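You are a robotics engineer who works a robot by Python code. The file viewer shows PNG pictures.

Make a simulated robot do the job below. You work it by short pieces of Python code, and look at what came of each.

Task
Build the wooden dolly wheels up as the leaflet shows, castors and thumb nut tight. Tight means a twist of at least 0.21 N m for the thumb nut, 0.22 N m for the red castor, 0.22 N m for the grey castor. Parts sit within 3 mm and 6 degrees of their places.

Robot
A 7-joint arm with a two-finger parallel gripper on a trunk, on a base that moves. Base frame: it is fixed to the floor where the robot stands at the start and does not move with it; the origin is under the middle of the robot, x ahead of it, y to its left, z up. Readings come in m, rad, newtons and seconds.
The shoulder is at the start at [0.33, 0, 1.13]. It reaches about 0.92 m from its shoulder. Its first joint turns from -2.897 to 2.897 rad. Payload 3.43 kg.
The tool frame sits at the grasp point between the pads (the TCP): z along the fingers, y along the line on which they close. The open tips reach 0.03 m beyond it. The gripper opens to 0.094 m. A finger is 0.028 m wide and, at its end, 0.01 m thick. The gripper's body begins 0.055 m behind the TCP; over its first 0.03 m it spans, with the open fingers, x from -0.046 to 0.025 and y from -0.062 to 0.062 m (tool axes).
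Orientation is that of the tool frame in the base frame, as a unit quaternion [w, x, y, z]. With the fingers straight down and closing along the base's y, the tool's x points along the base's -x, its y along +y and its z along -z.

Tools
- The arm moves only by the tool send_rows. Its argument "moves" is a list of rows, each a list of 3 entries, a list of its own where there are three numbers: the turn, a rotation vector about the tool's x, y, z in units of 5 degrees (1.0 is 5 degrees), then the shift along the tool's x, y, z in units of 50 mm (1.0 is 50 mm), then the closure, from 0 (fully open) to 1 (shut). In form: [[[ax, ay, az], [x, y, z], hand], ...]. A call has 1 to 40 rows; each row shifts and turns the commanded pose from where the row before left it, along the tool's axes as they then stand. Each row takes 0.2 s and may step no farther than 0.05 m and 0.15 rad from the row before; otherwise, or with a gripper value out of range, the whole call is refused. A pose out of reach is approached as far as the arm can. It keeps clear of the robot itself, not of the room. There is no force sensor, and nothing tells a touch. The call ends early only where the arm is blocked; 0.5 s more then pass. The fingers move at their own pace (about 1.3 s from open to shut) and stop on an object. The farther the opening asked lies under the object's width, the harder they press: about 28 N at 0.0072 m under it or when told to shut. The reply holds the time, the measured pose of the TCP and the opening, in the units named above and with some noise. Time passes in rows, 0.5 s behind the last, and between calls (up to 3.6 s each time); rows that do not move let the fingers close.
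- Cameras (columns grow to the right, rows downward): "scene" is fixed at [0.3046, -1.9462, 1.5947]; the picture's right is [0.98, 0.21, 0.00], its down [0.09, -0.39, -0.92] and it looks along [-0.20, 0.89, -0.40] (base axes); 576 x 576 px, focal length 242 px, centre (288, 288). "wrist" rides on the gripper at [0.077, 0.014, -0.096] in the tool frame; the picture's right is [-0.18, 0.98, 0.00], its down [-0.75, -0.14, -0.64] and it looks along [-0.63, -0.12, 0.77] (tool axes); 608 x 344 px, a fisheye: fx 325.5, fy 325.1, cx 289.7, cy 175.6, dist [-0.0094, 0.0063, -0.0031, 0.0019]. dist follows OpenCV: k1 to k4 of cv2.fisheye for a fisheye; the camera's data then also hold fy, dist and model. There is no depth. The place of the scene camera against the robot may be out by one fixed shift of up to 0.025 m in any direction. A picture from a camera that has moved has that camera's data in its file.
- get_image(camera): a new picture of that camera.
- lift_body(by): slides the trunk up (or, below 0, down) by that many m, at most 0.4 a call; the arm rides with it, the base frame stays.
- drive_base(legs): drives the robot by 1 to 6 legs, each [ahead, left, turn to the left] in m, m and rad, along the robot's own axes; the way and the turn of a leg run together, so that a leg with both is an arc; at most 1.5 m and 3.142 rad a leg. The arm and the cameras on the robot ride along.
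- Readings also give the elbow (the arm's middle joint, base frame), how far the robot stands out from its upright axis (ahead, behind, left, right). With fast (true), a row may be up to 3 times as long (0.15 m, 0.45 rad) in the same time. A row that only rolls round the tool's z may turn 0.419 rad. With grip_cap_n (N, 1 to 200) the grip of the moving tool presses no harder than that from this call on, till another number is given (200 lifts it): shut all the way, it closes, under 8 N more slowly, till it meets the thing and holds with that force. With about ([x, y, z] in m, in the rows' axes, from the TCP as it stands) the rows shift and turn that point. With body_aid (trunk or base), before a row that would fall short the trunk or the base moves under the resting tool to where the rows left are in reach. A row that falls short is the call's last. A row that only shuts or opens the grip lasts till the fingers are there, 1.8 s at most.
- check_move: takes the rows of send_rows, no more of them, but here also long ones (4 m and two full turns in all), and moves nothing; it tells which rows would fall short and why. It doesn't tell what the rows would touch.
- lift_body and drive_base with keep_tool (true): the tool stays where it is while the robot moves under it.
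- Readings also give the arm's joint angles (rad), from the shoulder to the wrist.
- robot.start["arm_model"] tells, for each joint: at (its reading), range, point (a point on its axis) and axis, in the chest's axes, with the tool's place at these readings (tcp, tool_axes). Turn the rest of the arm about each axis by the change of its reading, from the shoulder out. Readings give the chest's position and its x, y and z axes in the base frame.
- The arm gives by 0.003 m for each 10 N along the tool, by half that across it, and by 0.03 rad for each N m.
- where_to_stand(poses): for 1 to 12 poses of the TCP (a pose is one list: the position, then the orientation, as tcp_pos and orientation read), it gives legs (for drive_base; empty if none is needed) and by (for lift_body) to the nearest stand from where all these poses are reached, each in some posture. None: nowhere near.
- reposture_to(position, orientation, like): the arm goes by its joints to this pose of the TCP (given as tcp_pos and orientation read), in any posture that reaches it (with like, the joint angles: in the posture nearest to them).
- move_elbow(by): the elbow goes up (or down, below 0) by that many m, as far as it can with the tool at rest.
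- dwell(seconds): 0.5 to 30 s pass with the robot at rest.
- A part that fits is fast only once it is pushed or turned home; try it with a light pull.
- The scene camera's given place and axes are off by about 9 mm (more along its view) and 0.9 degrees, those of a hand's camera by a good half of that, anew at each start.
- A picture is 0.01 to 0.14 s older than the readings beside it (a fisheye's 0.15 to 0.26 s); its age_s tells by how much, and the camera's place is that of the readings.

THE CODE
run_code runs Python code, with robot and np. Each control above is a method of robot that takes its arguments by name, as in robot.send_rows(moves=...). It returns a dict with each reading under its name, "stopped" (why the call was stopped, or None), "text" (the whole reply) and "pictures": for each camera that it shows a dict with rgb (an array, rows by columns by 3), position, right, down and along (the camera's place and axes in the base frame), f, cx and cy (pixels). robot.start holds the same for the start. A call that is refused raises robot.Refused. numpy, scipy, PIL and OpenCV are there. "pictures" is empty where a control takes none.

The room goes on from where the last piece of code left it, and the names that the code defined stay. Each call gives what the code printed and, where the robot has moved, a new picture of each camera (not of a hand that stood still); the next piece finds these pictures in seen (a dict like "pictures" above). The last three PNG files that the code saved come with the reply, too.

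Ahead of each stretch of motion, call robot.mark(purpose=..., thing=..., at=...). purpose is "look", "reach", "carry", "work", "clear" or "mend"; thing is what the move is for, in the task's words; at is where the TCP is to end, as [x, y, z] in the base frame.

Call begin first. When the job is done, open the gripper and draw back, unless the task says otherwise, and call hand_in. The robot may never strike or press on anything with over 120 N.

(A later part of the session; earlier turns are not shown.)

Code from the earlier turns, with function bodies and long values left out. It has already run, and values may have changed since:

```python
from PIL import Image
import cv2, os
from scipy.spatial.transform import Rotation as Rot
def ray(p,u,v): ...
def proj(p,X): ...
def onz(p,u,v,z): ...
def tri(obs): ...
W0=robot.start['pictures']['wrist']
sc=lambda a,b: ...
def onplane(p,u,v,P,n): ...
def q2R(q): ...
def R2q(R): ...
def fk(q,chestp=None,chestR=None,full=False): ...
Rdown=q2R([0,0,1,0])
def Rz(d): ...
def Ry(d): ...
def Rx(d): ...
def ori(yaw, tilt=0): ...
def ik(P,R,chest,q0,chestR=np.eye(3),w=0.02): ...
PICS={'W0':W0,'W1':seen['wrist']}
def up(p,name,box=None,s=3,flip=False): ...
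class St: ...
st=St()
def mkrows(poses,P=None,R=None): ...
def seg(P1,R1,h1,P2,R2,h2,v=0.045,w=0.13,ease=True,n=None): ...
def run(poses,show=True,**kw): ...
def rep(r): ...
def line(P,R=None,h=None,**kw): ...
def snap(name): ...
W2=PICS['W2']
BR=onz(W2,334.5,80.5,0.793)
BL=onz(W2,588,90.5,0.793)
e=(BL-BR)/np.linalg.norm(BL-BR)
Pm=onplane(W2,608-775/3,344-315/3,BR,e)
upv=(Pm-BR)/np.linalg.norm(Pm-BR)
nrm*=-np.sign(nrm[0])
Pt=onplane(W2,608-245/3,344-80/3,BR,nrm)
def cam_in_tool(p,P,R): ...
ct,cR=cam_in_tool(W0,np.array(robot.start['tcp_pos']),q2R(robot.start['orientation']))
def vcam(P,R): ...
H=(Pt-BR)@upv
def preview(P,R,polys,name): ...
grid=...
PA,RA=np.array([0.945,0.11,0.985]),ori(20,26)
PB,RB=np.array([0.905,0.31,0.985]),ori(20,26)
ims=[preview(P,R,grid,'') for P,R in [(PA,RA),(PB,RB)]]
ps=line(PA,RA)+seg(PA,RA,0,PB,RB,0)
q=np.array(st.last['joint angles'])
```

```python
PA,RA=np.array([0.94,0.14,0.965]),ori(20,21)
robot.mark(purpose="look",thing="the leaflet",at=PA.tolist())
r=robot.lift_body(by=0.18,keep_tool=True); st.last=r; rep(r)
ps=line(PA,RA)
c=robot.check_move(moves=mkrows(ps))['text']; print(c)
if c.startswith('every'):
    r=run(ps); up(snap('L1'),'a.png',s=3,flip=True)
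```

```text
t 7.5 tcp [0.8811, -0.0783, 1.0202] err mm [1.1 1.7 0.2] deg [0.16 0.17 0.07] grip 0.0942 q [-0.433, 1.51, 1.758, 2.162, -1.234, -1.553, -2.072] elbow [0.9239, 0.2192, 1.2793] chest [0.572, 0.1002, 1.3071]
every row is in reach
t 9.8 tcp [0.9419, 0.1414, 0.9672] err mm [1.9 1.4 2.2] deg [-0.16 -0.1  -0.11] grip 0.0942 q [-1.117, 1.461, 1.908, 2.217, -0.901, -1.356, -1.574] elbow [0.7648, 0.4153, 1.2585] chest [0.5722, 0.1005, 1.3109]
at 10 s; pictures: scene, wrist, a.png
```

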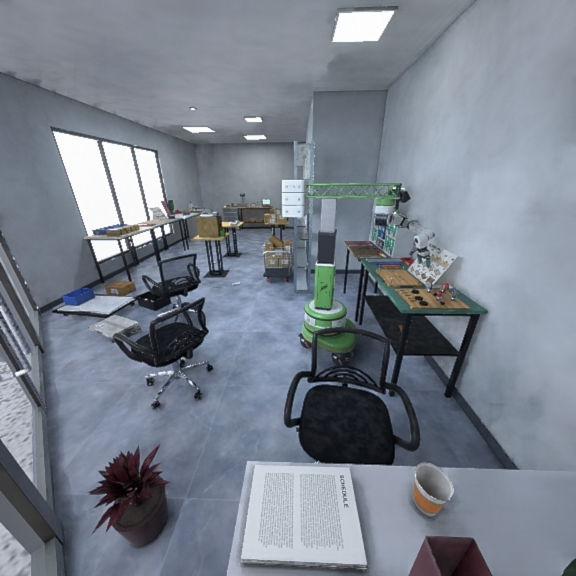

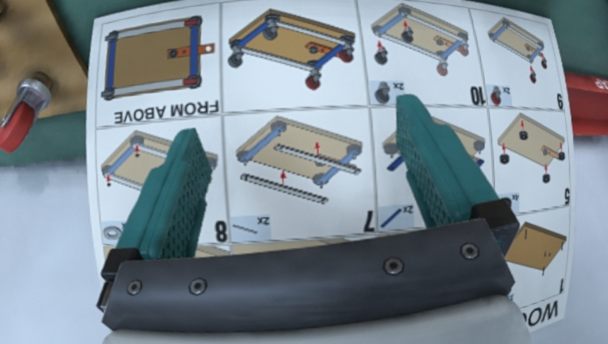

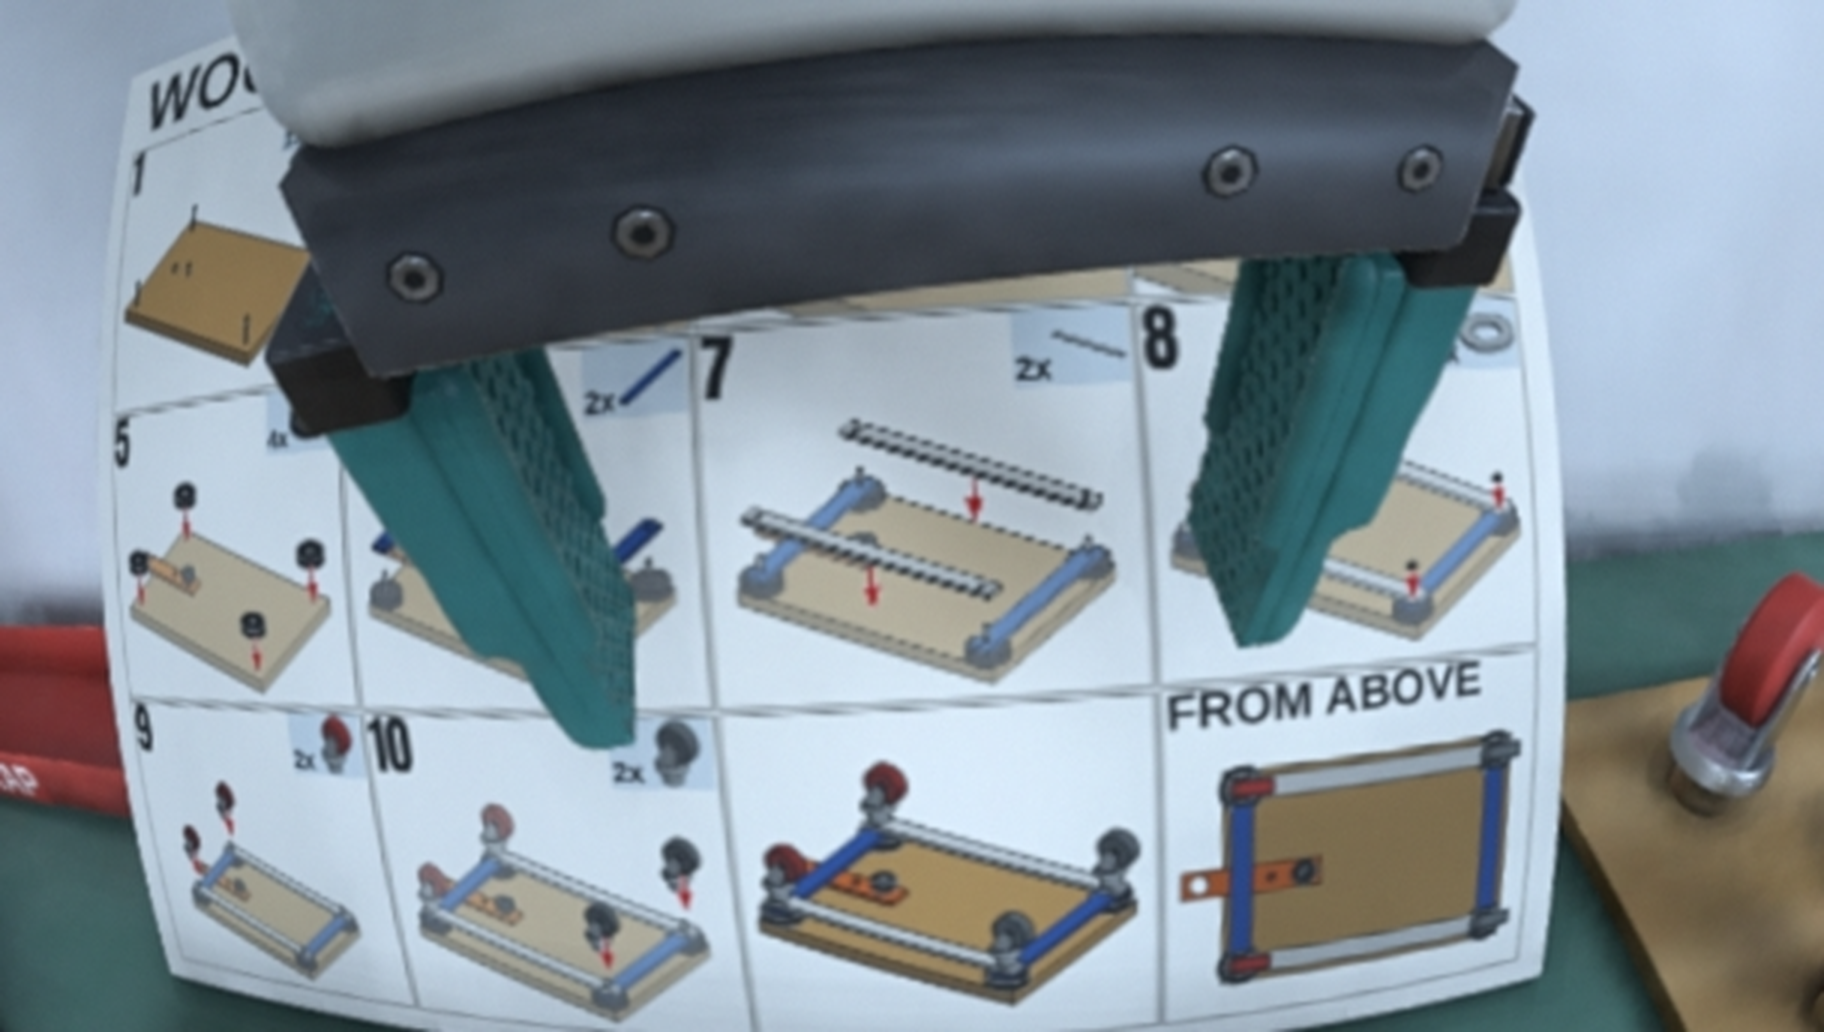

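```python
PB,RB=np.array([0.975,0.195,1.06]),ori(20,42)
ps=line(PB,RB)
c=robot.check_move(moves=mkrows(ps))['text']; print(c,(PB-BR)@nrm)
if c.startswith('every'):
    robot.mark(purpose="look",thing="the leaflet",at=PB.tolist())
    r=run(ps); up(snap('L2'),'a.png',s=3,flip=True)
```

```text
every row is in reach 0.11098324966742977
t 11.3 tcp [0.9745, 0.1952, 1.0605] err mm [-0.5  0.2  0.5] deg [-0.12 -0.05 -0.05] grip 0.0942 q [-1.311, 1.442, 1.688, 2.389, -0.67, -1.489, -1.459] elbow [0.7035, 0.4474, 1.2583] chest [0.5725, 0.1003, 1.3092]
at 11 s; pictures: scene, wrist, a.png
```

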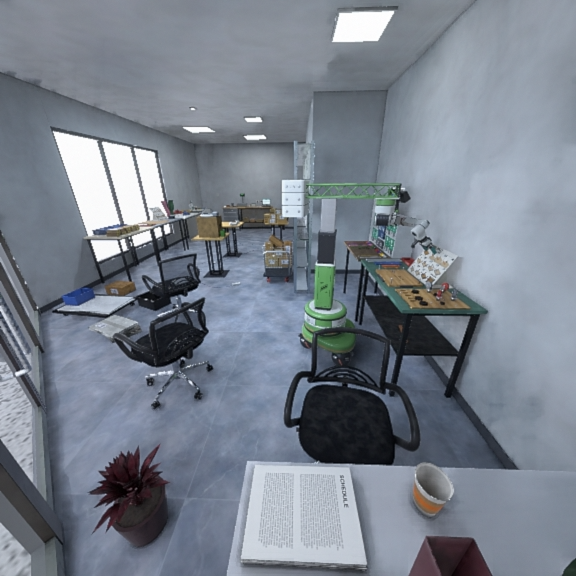

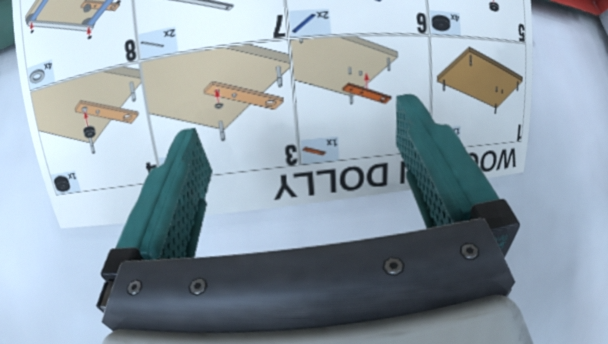

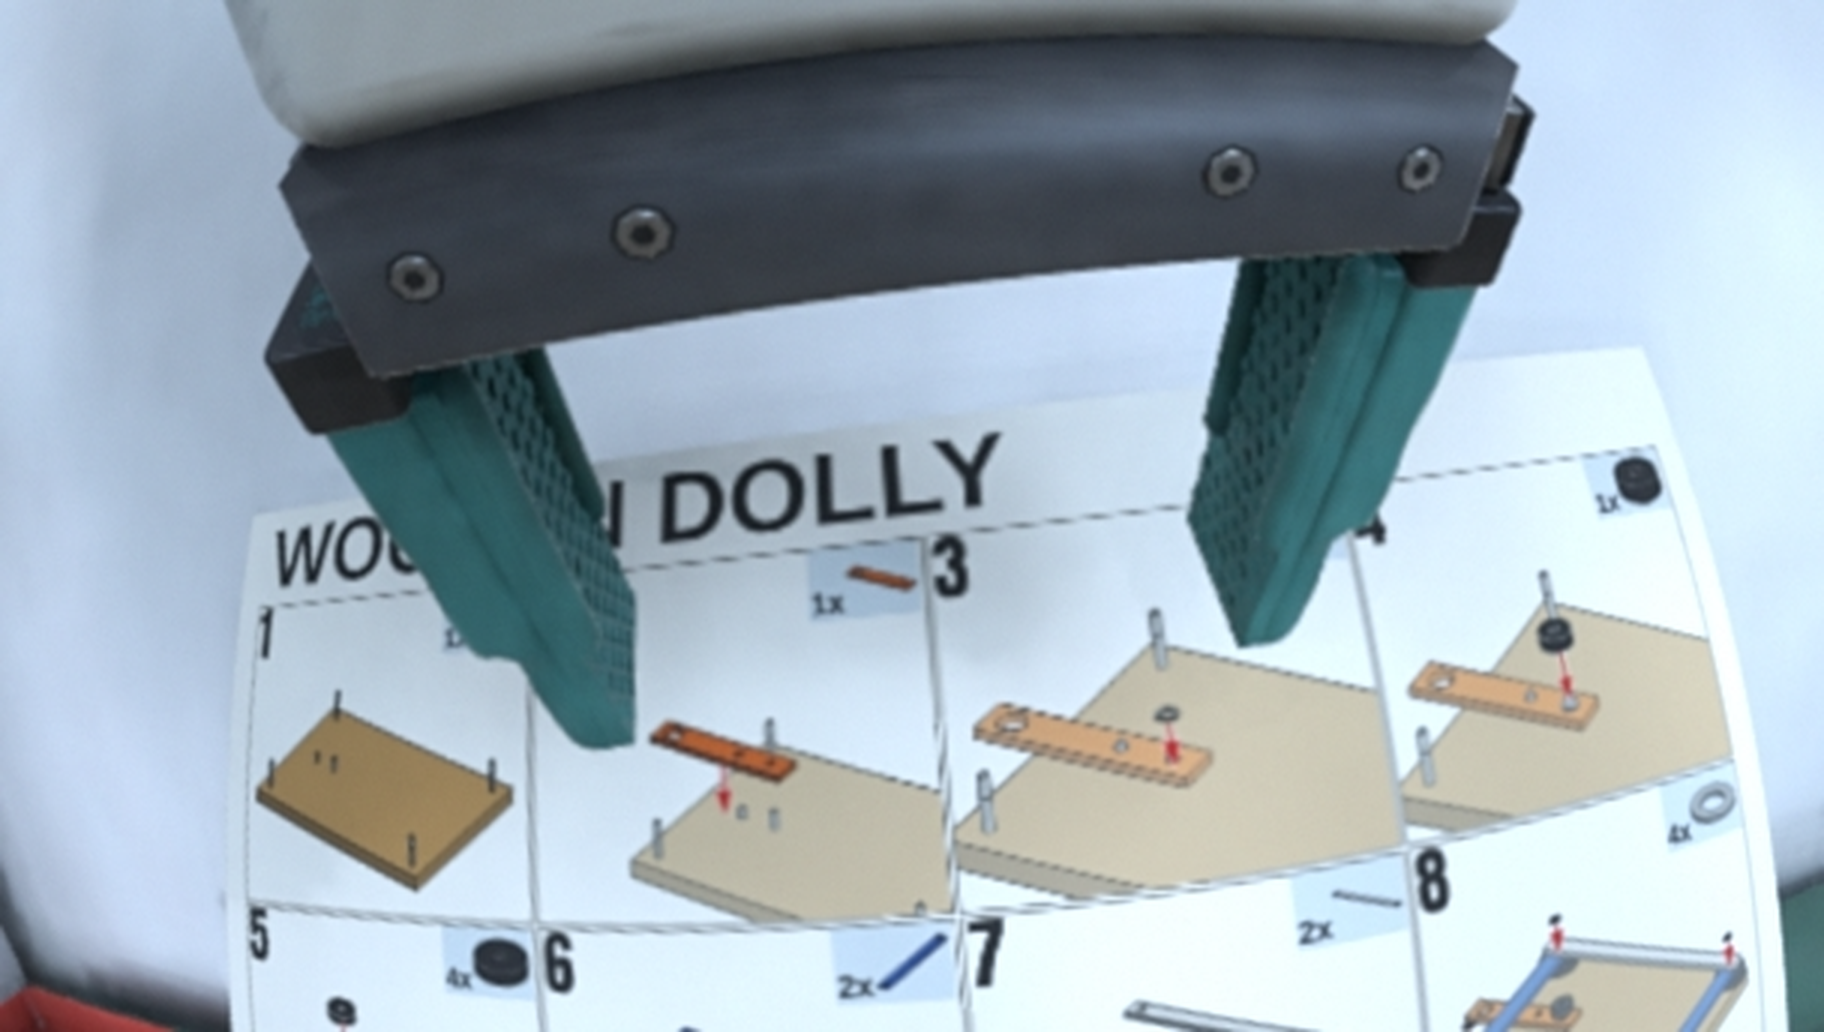

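```python
import time
t0=time.time()
rs=[robot.get_image(camera='wrist') for _ in range(10)]
print(time.time()-t0, rs[0].keys()); print(rs[0]['text'])
print(np.array([x['pictures']['wrist']['position'] for x in rs]))
print(np.array([x['pictures']['wrist']['along'] for x in rs]).std(0))
ims=np.array([x['pictures']['wrist']['rgb'] for x in rs]).astype(float); print(ims.std(0).mean())
up(ims.mean(0).astype(np.uint8),'a.png',box=(20,0,320,200),s=6,flip=True)
up(PICS['W1'],'b.png',box=(200,30,420,230),s=7,flip=True)
```

```text
5.859741449356079 dict_keys(['stopped', 'text', 'taken', 'pictures'])
taken
[[0.8583 0.1675 1.0811]
 [0.8583 0.1675 1.0811]
 [0.8583 0.1675 1.0811]
 [0.8583 0.1675 1.0811]
 [0.8583 0.1675 1.0811]
 [0.8583 0.1675 1.0811]
 [0.8583 0.1675 1.0811]
 [0.8583 0.1675 1.0811]
 [0.8583 0.1675 1.0811]
 [0.8583 0.1675 1.0811]]
[0. 0. 0.]
5.147658581539645
at 11 s; pictures: a.png, b.png
```

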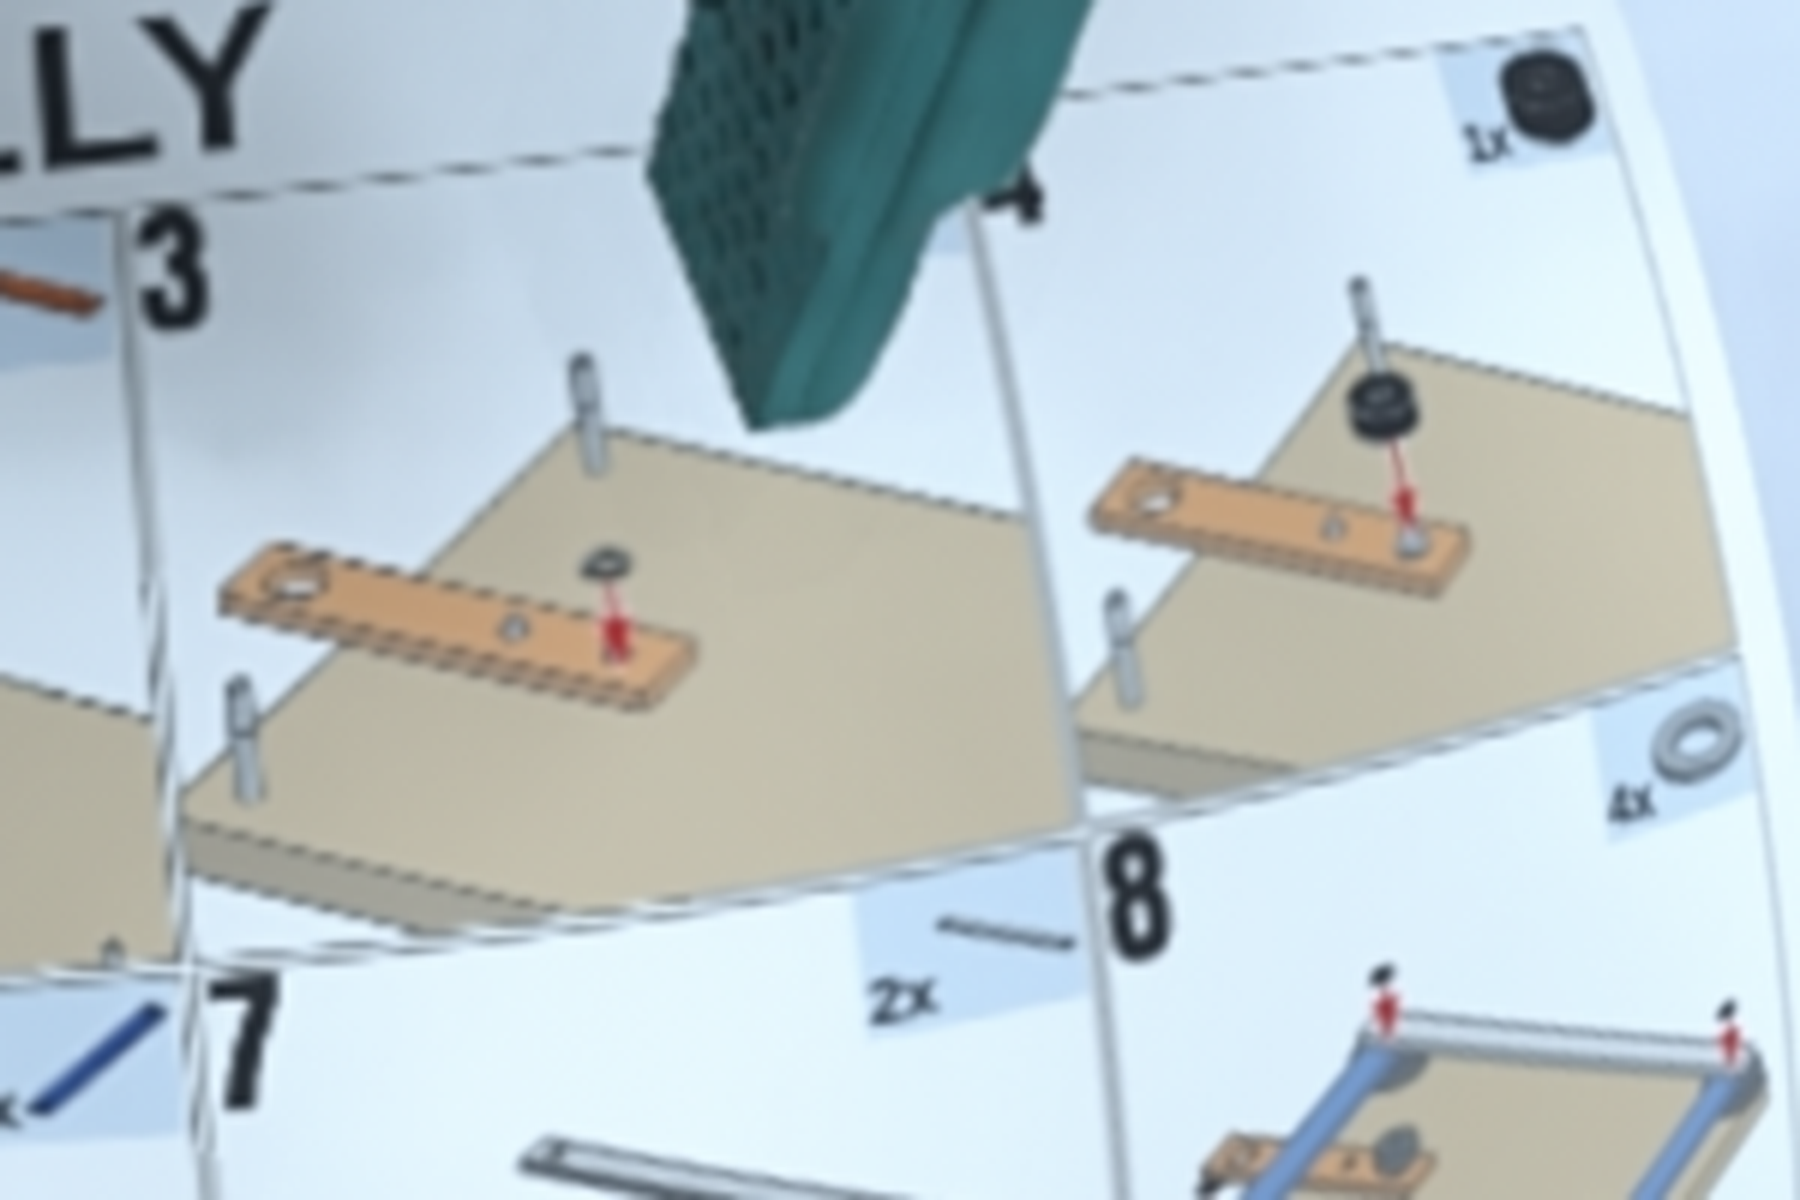

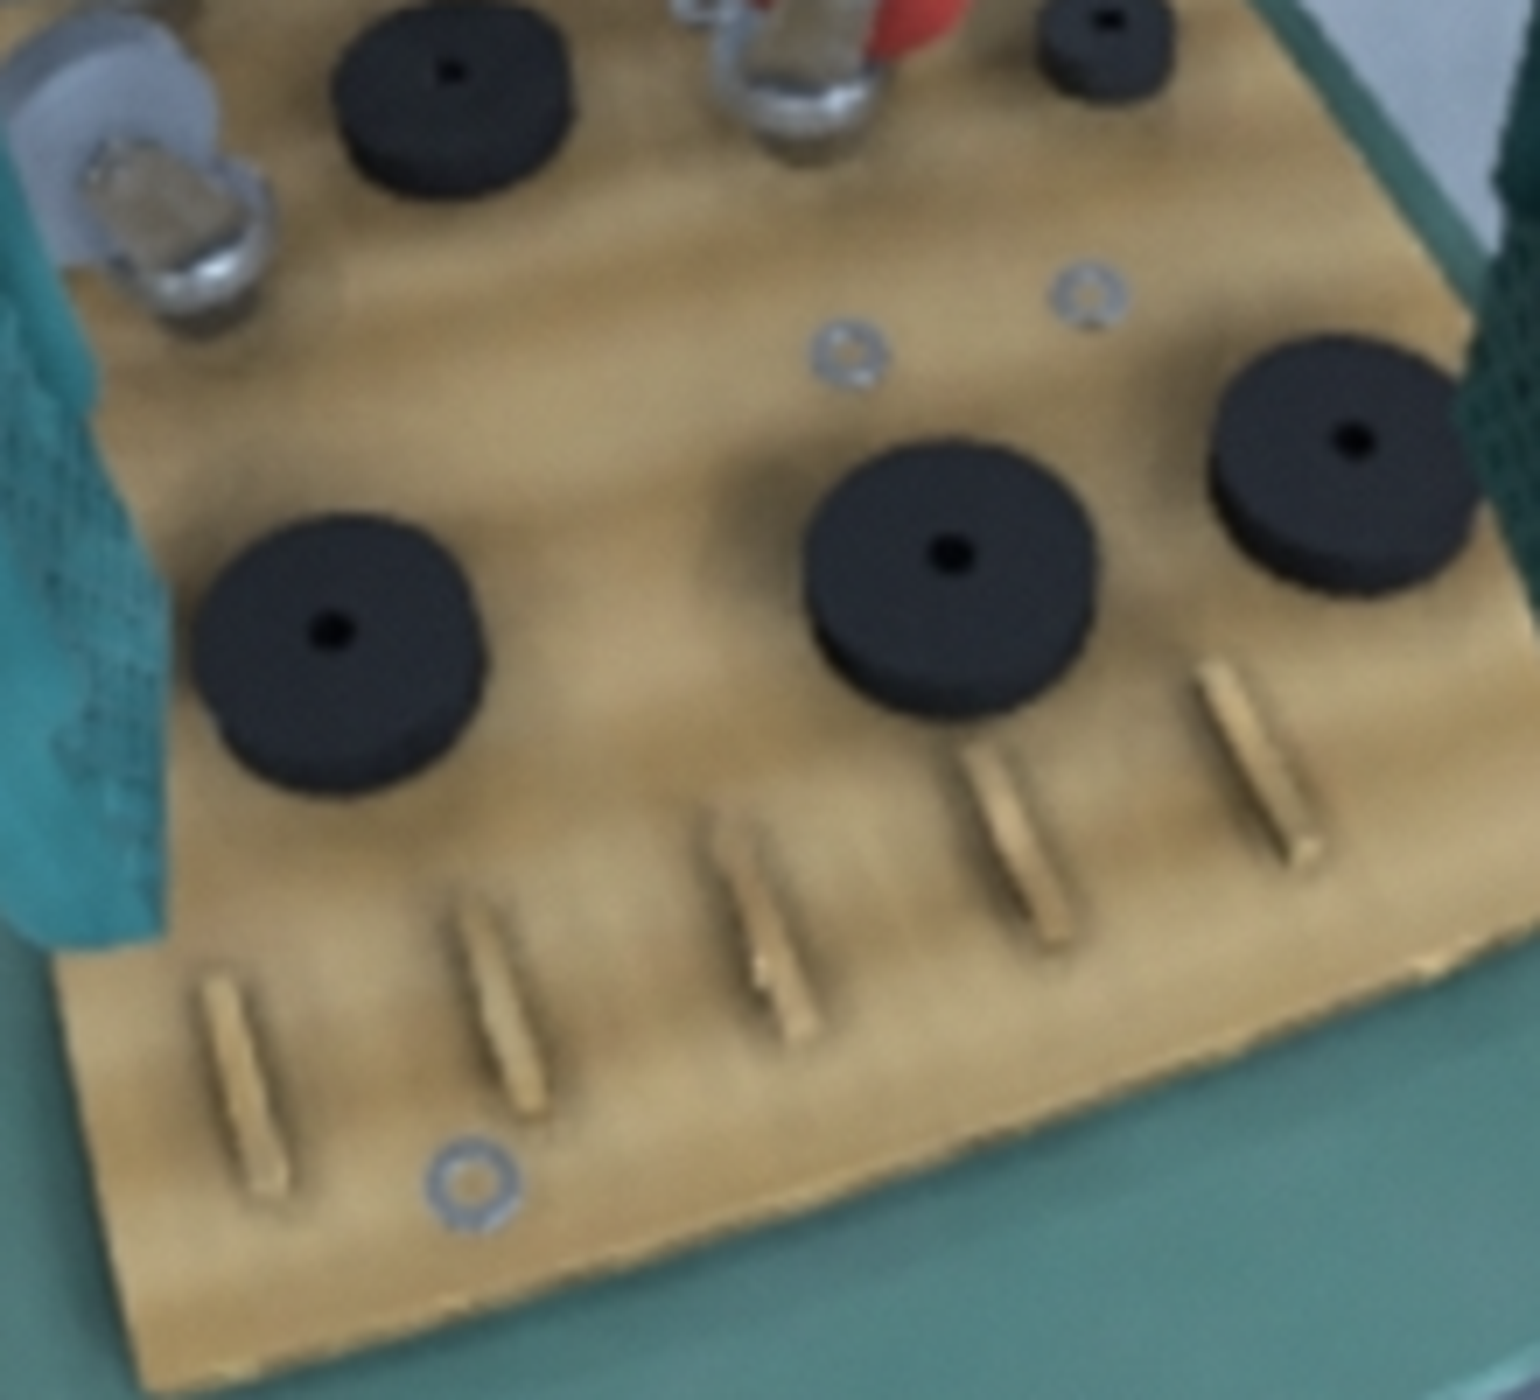

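```python
cmd={'W0':(np.array(robot.start['tcp_pos']),Rdown),'W1':(np.array([0.6903, -0.2119, 1.0543]),Rdown),'W2':(np.array([0.88,-0.08,1.02]),ori(18,12)),'L1':(PA,RA),'L2':(PB,RB)}
for k,(P,R) in cmd.items():
    t,C=cam_in_tool(PICS[k],P,R); print(k,(t*1000).round(2),Rot.from_matrix(C@cR.T).as_rotvec(degrees=True).round(3))
print(open('now.json').read()[:1500])
```

```text
W0 [ 76.1  13.1 -96.2] [ 0. -0.  0.]
W1 [ 75.7  14.5 -97.4] [-0.074  0.063  0.042]
W2 [ 73.45  14.8  -97.6 ] [-0.227  0.236 -0.064]
L1 [ 72.62  15.11 -97.18] [0.21  0.005 0.037]
L2 [ 74.37  14.07 -95.35] [ 0.136 -0.121 -0.089]
{"scene": "pics/021_scene", "wrist": "pics/021_wrist"}
at 11 s; pictures: none, as the robot has not moved
```

```python
LOG={}
def snap(name,n=3):
    ps=[robot.get_image(camera='wrist')['pictures']['wrist'] for _ in range(n)]
    p=dict(ps[-1]); p['rgb']=np.mean([x['rgb'].astype(float) for x in ps],0).round().astype(np.uint8)
    p['cmd']=(st.P.copy(),st.R.copy()); p['read']={k:v for k,v in st.last.items() if k not in('pictures','text')}
    PICS[name]=p; return p
def go(ps,purpose=None,thing=None,check=True,**kw):
    if check:
        for i in range(0,min(len(ps),40),40):
            c=robot.check_move(moves=mkrows(ps[:40]))['text']
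            if not c.startswith('every'): print('NOT MOVED:',c); raise RuntimeError(c)
    if purpose: robot.mark(purpose=purpose,thing=thing,at=[round(float(x),4) for x in ps[-1][0]])
    return run(ps,**kw)
r=go(line([0.64,0.44,1.02],ori(15,0)),'reach','orange tow bar')
up(snap('B1'),'a.png',s=3,flip=True)
```

```text
t 14.0 tcp [0.6407, 0.4401, 1.0211] err mm [0.7 0.1 1.1] deg [-0.23 -0.03 -0.07] grip 0.0942 q [-2.316, 1.777, 1.988, 2.1, -1.548, -1.107, -0.003] elbow [0.3484, 0.3938, 1.3742] chest [0.5714, 0.1007, 1.3119]
at 14 s; pictures: scene, wrist, a.png
```

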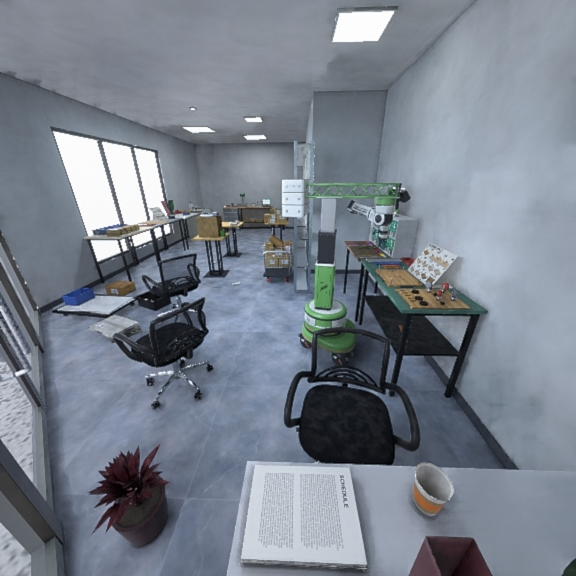

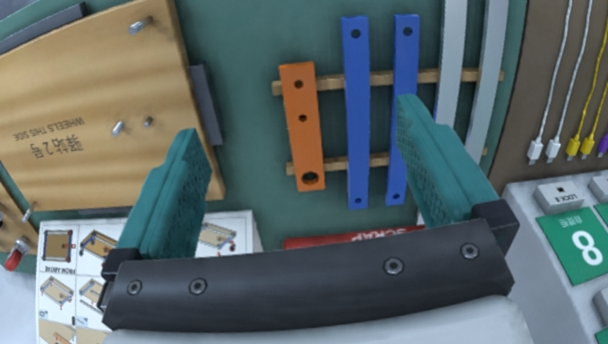

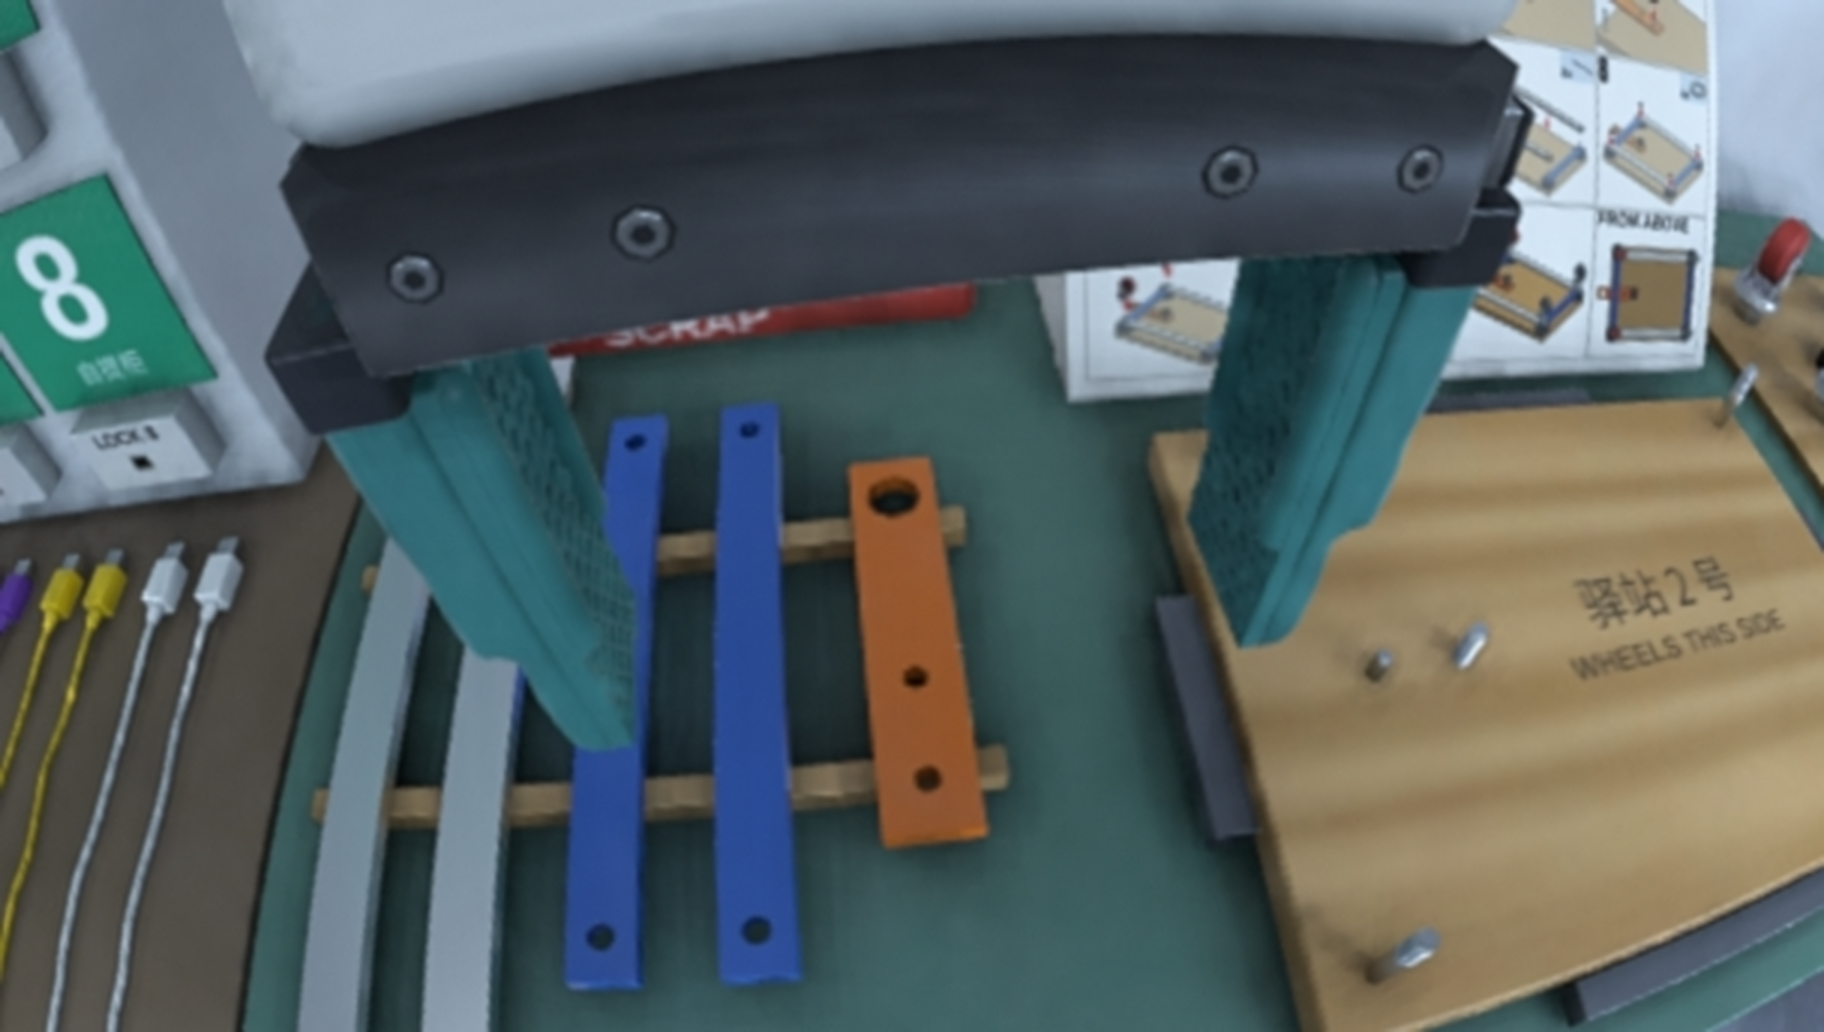

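```python
from PIL import ImageDraw
def zoom(p,c,half=(20,20),s=12,marks=(),step=5,gain=None):
    x0,y0=int(round(c[0]))-half[0],int(round(c[1]))-half[1]; w,h=2*half[0]+1,2*half[1]+1
    a=p['rgb']
    if gain: a=(255*(a/255.)**gain).astype(np.uint8)
    im=Image.fromarray(a).crop((x0,y0,x0+w,y0+h)).resize((w*s,h*s),Image.BICUBIC); d=ImageDraw.Draw(im)
    for x in range(x0,x0+w):
        if x%step==0: X=(x-x0+.5)*s; d.line([X,0,X,8],fill='yellow'); d.text((X+2,8),str(x),fill='yellow')
    for y in range(y0,y0+h):
        if y%step==0: Y=(y-y0+.5)*s; d.line([0,Y,8,Y],fill='yellow'); d.text((9,Y-5),str(y),fill='yellow')
    for m in marks:
        m=np.atleast_2d(m); P=[((u-x0+.5)*s,(v-y0+.5)*s) for u,v in m]
        if len(P)==1: X,Y=P[0]; d.line([X-5,Y,X+5,Y],fill='lime'); d.line([X,Y-5,X,Y+5],fill='lime')
        else: d.line(P,fill='lime')
    return im
def sheet(ims,name,cols=3):
    w=max(i.width for i in ims);h=max(i.height for i in ims); rows=-(-len(ims)//cols)
    S=Image.new('RGB',(min(cols,len(ims))*(w+4),rows*(h+4)))
    for k,i in enumerate(ims): S.paste(i,((k%cols)*(w+4),(k//cols)*(h+4)))
    S.save(name)
B1=PICS['B1']
for n,uv in dict(h1=(298.5,84.5),h2=(302.5,118),eye=(310,178),b1=(355.5,33.5),b1f=(358,200.5),b2=(407.5,31.5),b2f=(396,196.5)).items(): print(n,onz(B1,*uv,0.82))
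print('longpin top',tri([(W0,600,180),(B1,116,131)]), 'stud FR top',tri([(PICS['W2'],402,59),(B1,25,219)]))
print('stud FR base',tri([(PICS['W2'],389,38),(B1,33,203)]))
print('NL base',onz(B1,149,20,0.812),'pins',onz(B1,148,119,0.812),onz(B1,121,123,0.812))
sheet([zoom(B1,(135,123),(28,16)),zoom(B1,(140,25),(28,16)),zoom(B1,(30,210),(28,16)),zoom(PICS['W2'],(395,48),(28,16)),zoom(PICS['W1'],(478,17),(28,16)),zoom(W0,(590,178),(28,16))],'a.png',2)
```

```text
h1 [0.6952 0.4517 0.82  ]
h2 [0.7334 0.4593 0.82  ]
eye [0.815  0.4765 0.82  ]
b1 [0.6368 0.4997 0.82  ]
b1f [0.8484 0.5433 0.82  ]
b2 [0.6266 0.5496 0.82  ]
b2f [0.8381 0.5936 0.82  ]
longpin top (array([0.7585, 0.2452, 0.828 ]), [array([ 0.1, -1.6]), array([-0.6,  2.5])]) stud FR top (array([0.9091, 0.0303, 0.8601]), [array([-0.8, -4.3]), array([0.6, 2.3])])
stud FR base (array([0.907 , 0.0276, 0.8251]), [array([-0.7, -3.9]), array([0.7, 2.2])])
NL base [0.6324 0.3006 0.812 ] pins [0.7478 0.2841 0.812 ] [0.7538 0.2466 0.812 ]
at 14 s; pictures: a.png
```

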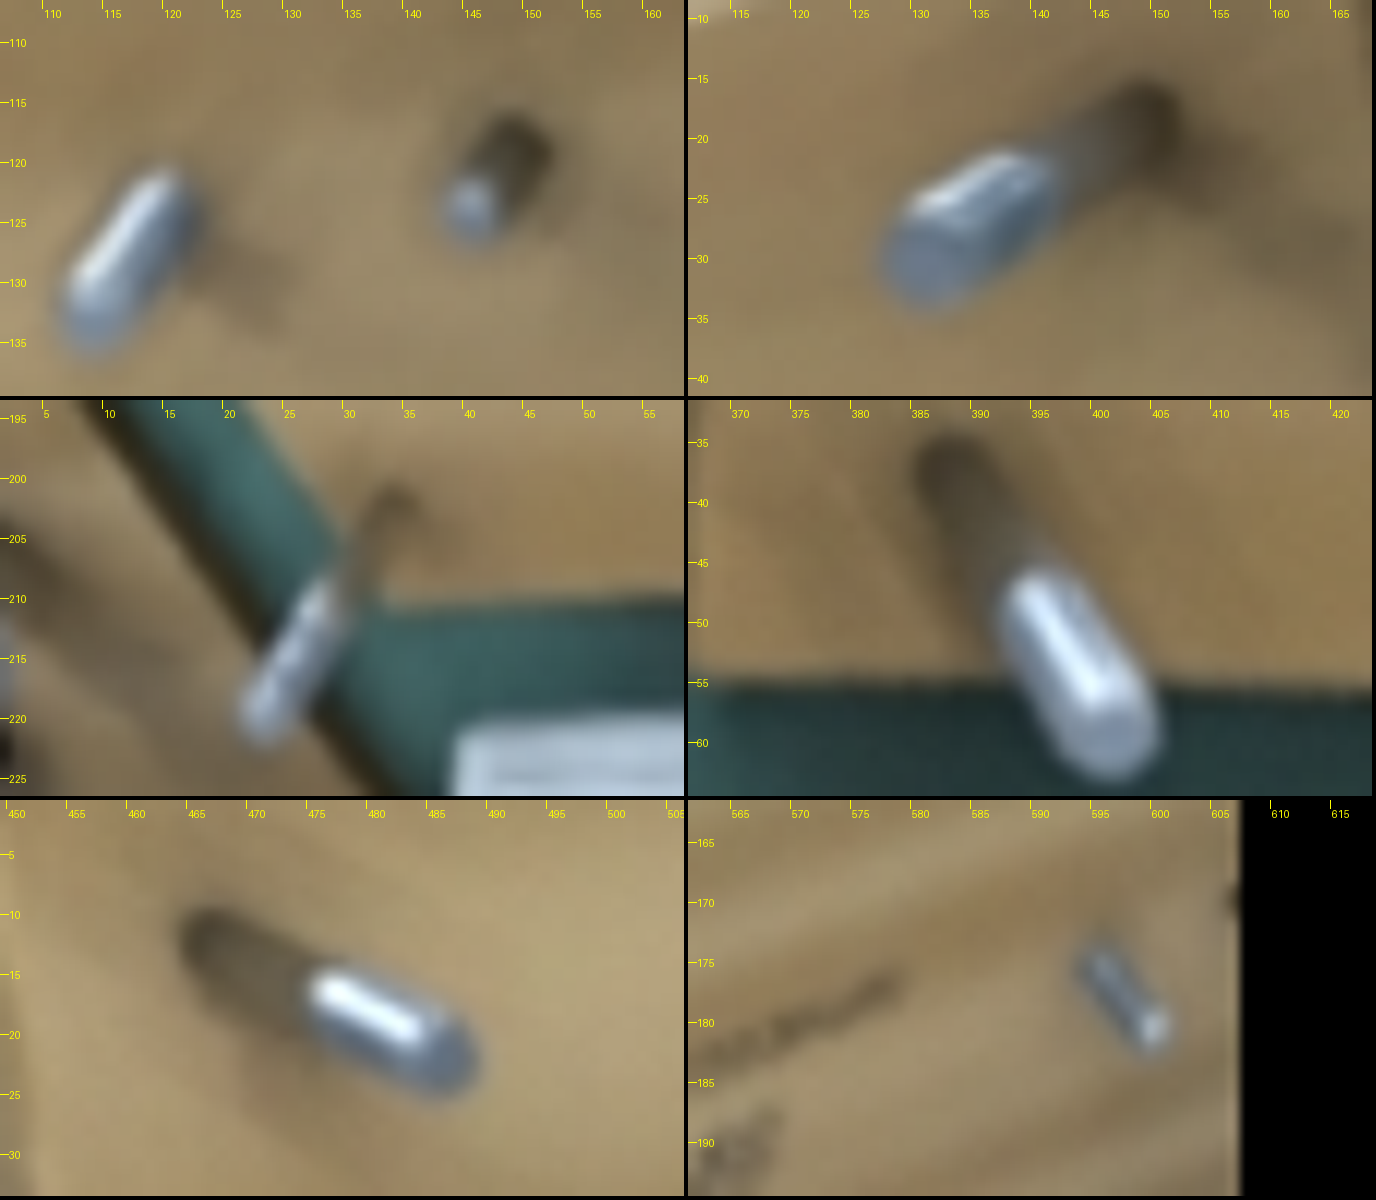

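```python
def H_(w): return float(np.clip(1-w/0.0942,0,1))
r=go(line([0.735,0.460,0.925],ori(11.7,0),H_(0.054)),'reach','orange tow bar')
up(snap('B2'),'a.png',s=3)
```

```text
t 15.6 tcp [0.7341, 0.4608, 0.9268] err mm [-0.9  0.8  1.8] deg [-0.11 -0.01 -0.22] grip 0.054 q [-2.005, 1.552, 2.089, 1.826, -1.408, -1.073, -0.068] elbow [0.4445, 0.4461, 1.2931] chest [0.5712, 0.1005, 1.3177]
at 16 s; pictures: scene, wrist, a.png
```

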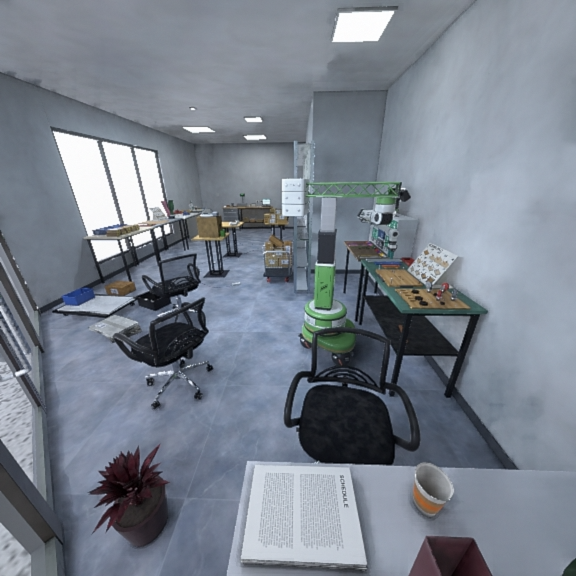

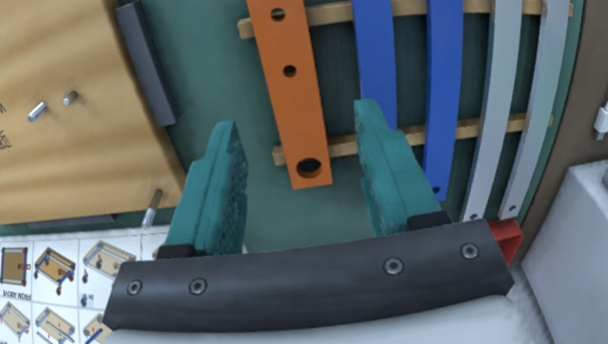

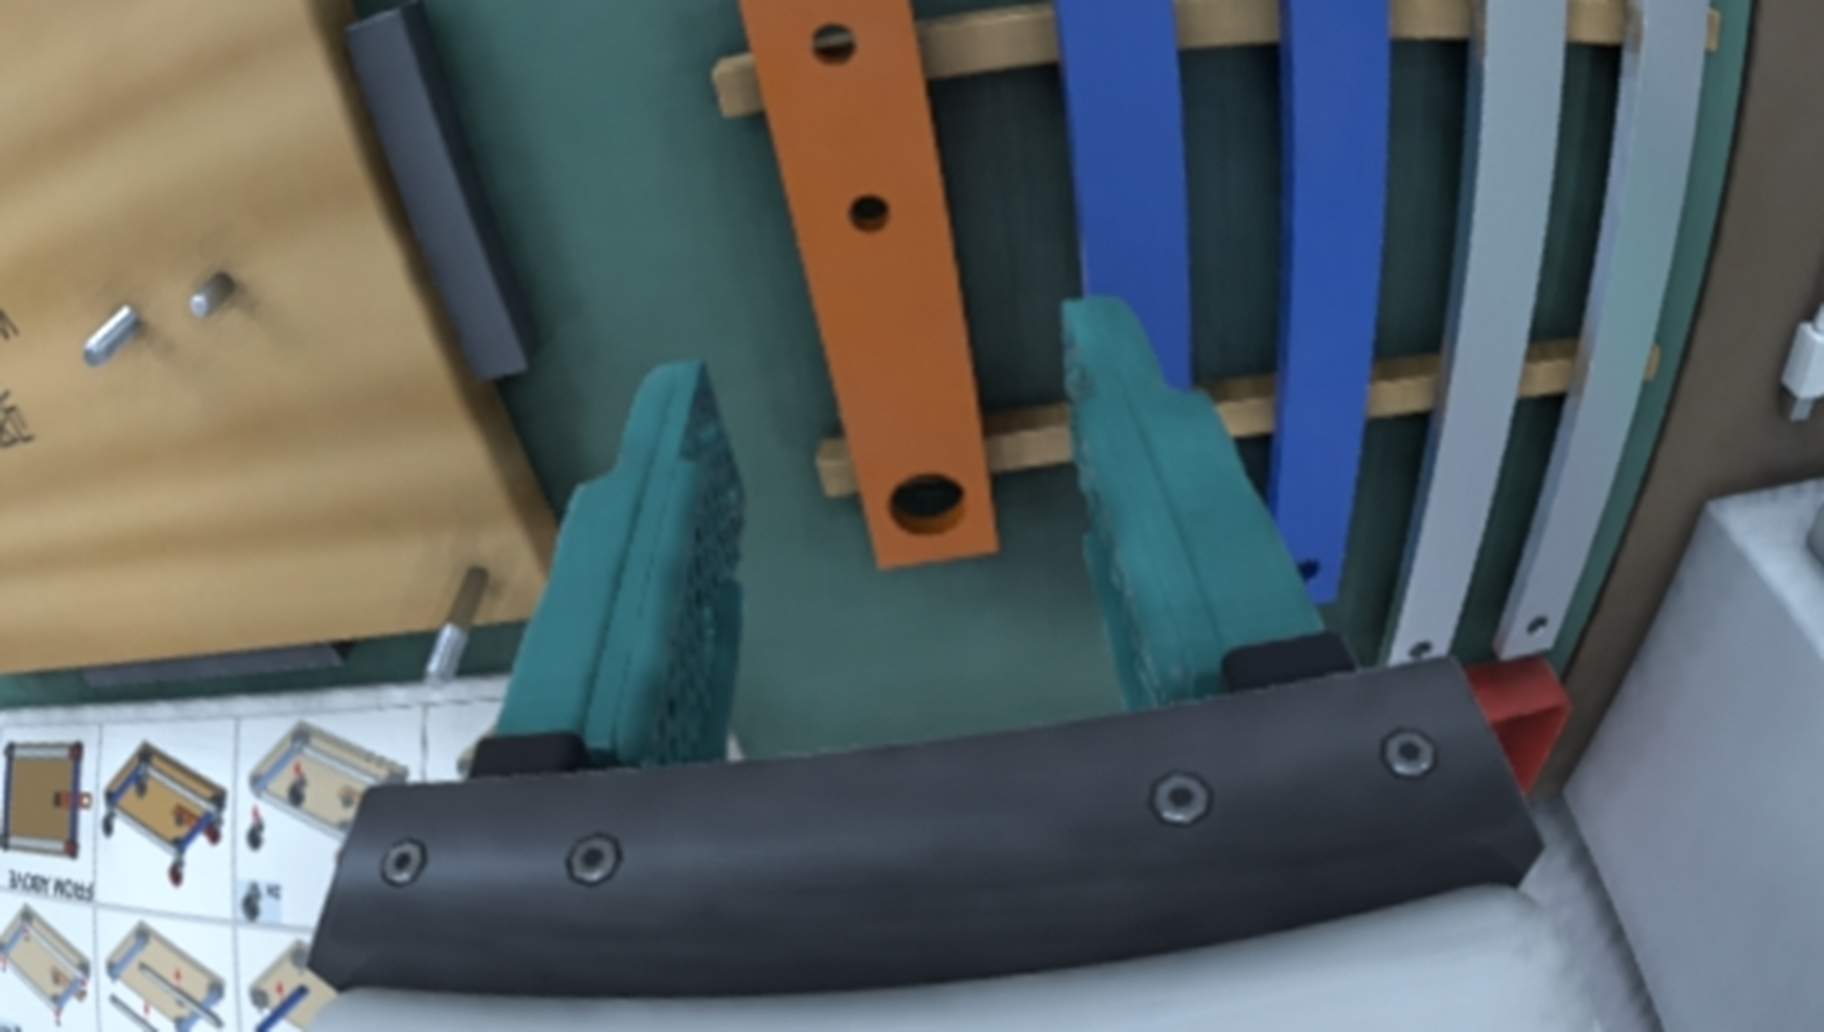

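```python
def gmask(p,width=0.0942):
    m=np.ones((344,608),np.uint8)
    cv2.fillPoly(m,[np.array([(95,344),(95,245),(300,245),(400,228),(505,192),(524,225),(522,290),(545,344)])],0)
    f=(0.0942-width)/0.0402
    Lf=np.array([(100,265),(140,160),(170,122),(202,122),(218,170),(205,265)])+[44*f,-5*f]
    Rf=np.array([(390,88),(422,88),(460,122),(510,205),(430,245),(390,150)])+[-45*f,3*f]
    cv2.fillPoly(m,[Lf.astype(np.int32),Rf.astype(np.int32)],0)
    return m
def rect(p,O,U,V,nu,nv,res,mask=None):
    uu,vv=np.meshgrid(np.arange(nu)*res,np.arange(nv)*res)
    X=O+uu[...,None]*U+vv[...,None]*V
    uv=proj(p,X.reshape(-1,3)).reshape(nv,nu,2).astype(np.float32)
    im=cv2.remap(p['rgb'],uv[...,0],uv[...,1],cv2.INTER_CUBIC)
    ok=cv2.remap(mask if mask is not None else np.ones((344,608),np.uint8),uv[...,0],uv[...,1],cv2.INTER_NEAREST)
    return im,ok
WID={'B2':0.054}
leafO=BL+upv*0.31; res=0.001
ims=[]
for k in ['W1','W2','L1','L2','B1','B2']:
    im,ok=rect(PICS[k],leafO,-e,-upv,440,320,res,gmask(PICS[k],WID.get(k,0.0942))); ims.append(Image.fromarray(im*ok[...,None]))
sheet(ims,'a.png',3)
```

```text
at 16 s; pictures: a.png
```

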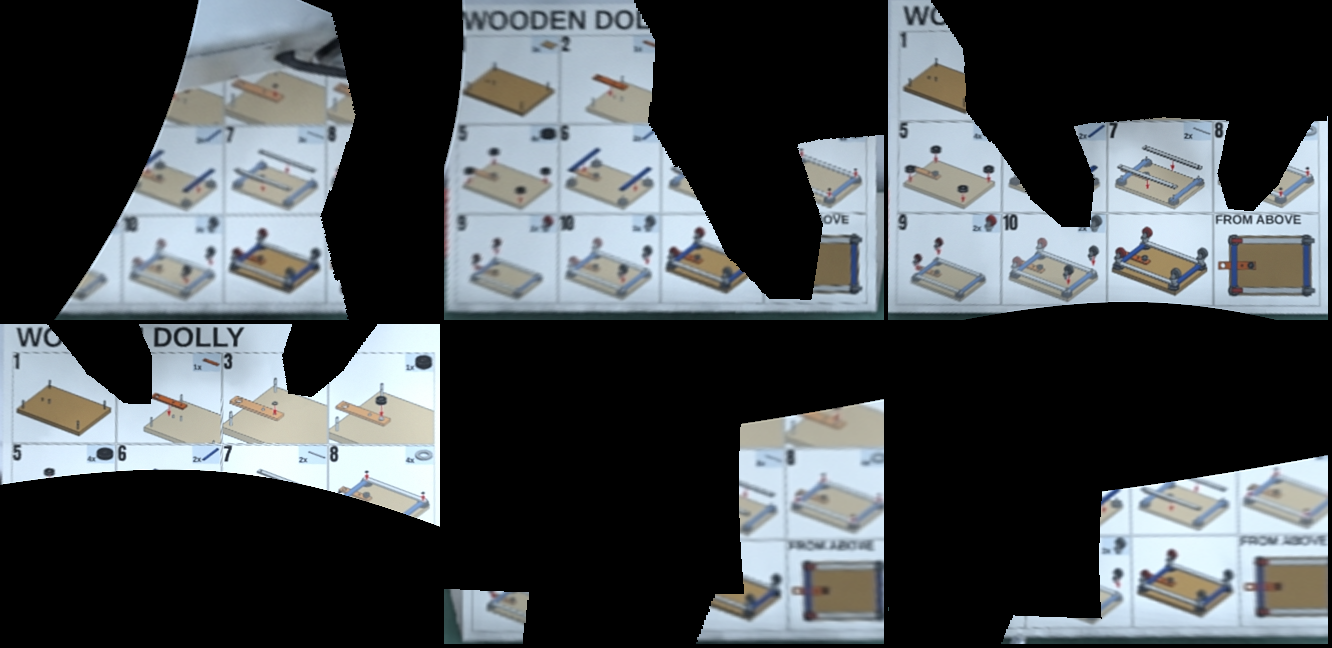

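```python
OBS={}   # point name -> {pic:(u,v)}
PLANE={} # point name -> plane id
def ob(name,**kw): OBS.setdefault(name,{}).update({k:np.array(v,float) for k,v in kw.items()})
def planematch(tag,keys,O,U,V,nu,nv,res,cam=lambda k:PICS[k],hw=12,sr=14,thr=0.85,nmax=80,blur=1.2,q=0.03,region=None):
    G={}
    for k in keys:
        im,ok=rect(cam(k),O,U,V,nu,nv,res,gmask(PICS[k],WID.get(k,0.0942)))
        g=cv2.GaussianBlur(cv2.cvtColor(im,cv2.COLOR_RGB2GRAY).astype(np.float32),(0,0),blur)
        G[k]=(g,cv2.erode(ok,np.ones((2*hw+3,2*hw+3),np.uint8),borderValue=0))
    done=np.ones((nv,nu),np.uint8) if region is None else region.copy(); n=0
    for k in keys:
        g,ok=G[k]; pts=cv2.goodFeaturesToTrack(g,nmax,q,hw*1.4,mask=ok*done,blockSize=9)
        if pts is None: continue
        for x,y in pts[:,0].astype(int):
            T=g[y-hw:y+hw+1,x-hw:x+hw+1]; f={k:(x,y)}
            for k2 in keys:
                if k2==k: continue
                g2,ok2=G[k2]; x0,y0=max(0,x-hw-sr),max(0,y-hw-sr)
                S=g2[y0:y+hw+sr+1,x0:x+hw+sr+1]
                M=cv2.matchTemplate(S,T,cv2.TM_CCOEFF_NORMED); _,mx,_,(i,j)=cv2.minMaxLoc(M)
                if mx<thr or i in(0,M.shape[1]-1) or j in(0,M.shape[0]-1) or not ok2[y0+j+hw,x0+i+hw]: continue
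                A=M[j-1:j+2,i-1:i+2]; gx=(A[1,2]-A[1,0])/2; gy=(A[2,1]-A[0,1])/2
                Hs=np.array([[A[1,2]-2*A[1,1]+A[1,0],(A[2,2]+A[0,0]-A[0,2]-A[2,0])/4],[0,A[2,1]-2*A[1,1]+A[0,1]]]);Hs[1,0]=Hs[0,1]
                ev=np.linalg.eigvalsh(Hs)
                if ev[1]>-1e-4 or ev[0]/ev[1]>8: continue
                d=-np.linalg.solve(Hs,[gx,gy]); f[k2]=(x0+i+hw+d[0],y0+j+hw+d[1])
            if len(f)>1:
                nm=f'{tag}{n}'; n+=1; PLANE[nm]=tag
                OBS[nm]={kk:proj(cam(kk),O+a*res*U+b*res*V)[0] for kk,(a,b) in f.items()}
                cv2.circle(done,(int(x),int(y)),int(hw*1.2),0,-1)
    return n
print(planematch('leaf',['L1','L2','W2','B2','B1','W1'],leafO,-e,-upv,440,305,0.001))
a=np.radians(11); 
sheet([zoom(PICS['B2'],c,(28,16)) for c in [(38,112),(70,98),(153,207),(277,14),(289,71),(308,168)]]+[zoom(B1,c,(28,16)) for c in [(298,84),(302,118),(310,178)]],'a.png',3)
```

```text
116
at 16 s; pictures: none, as the robot has not moved
```

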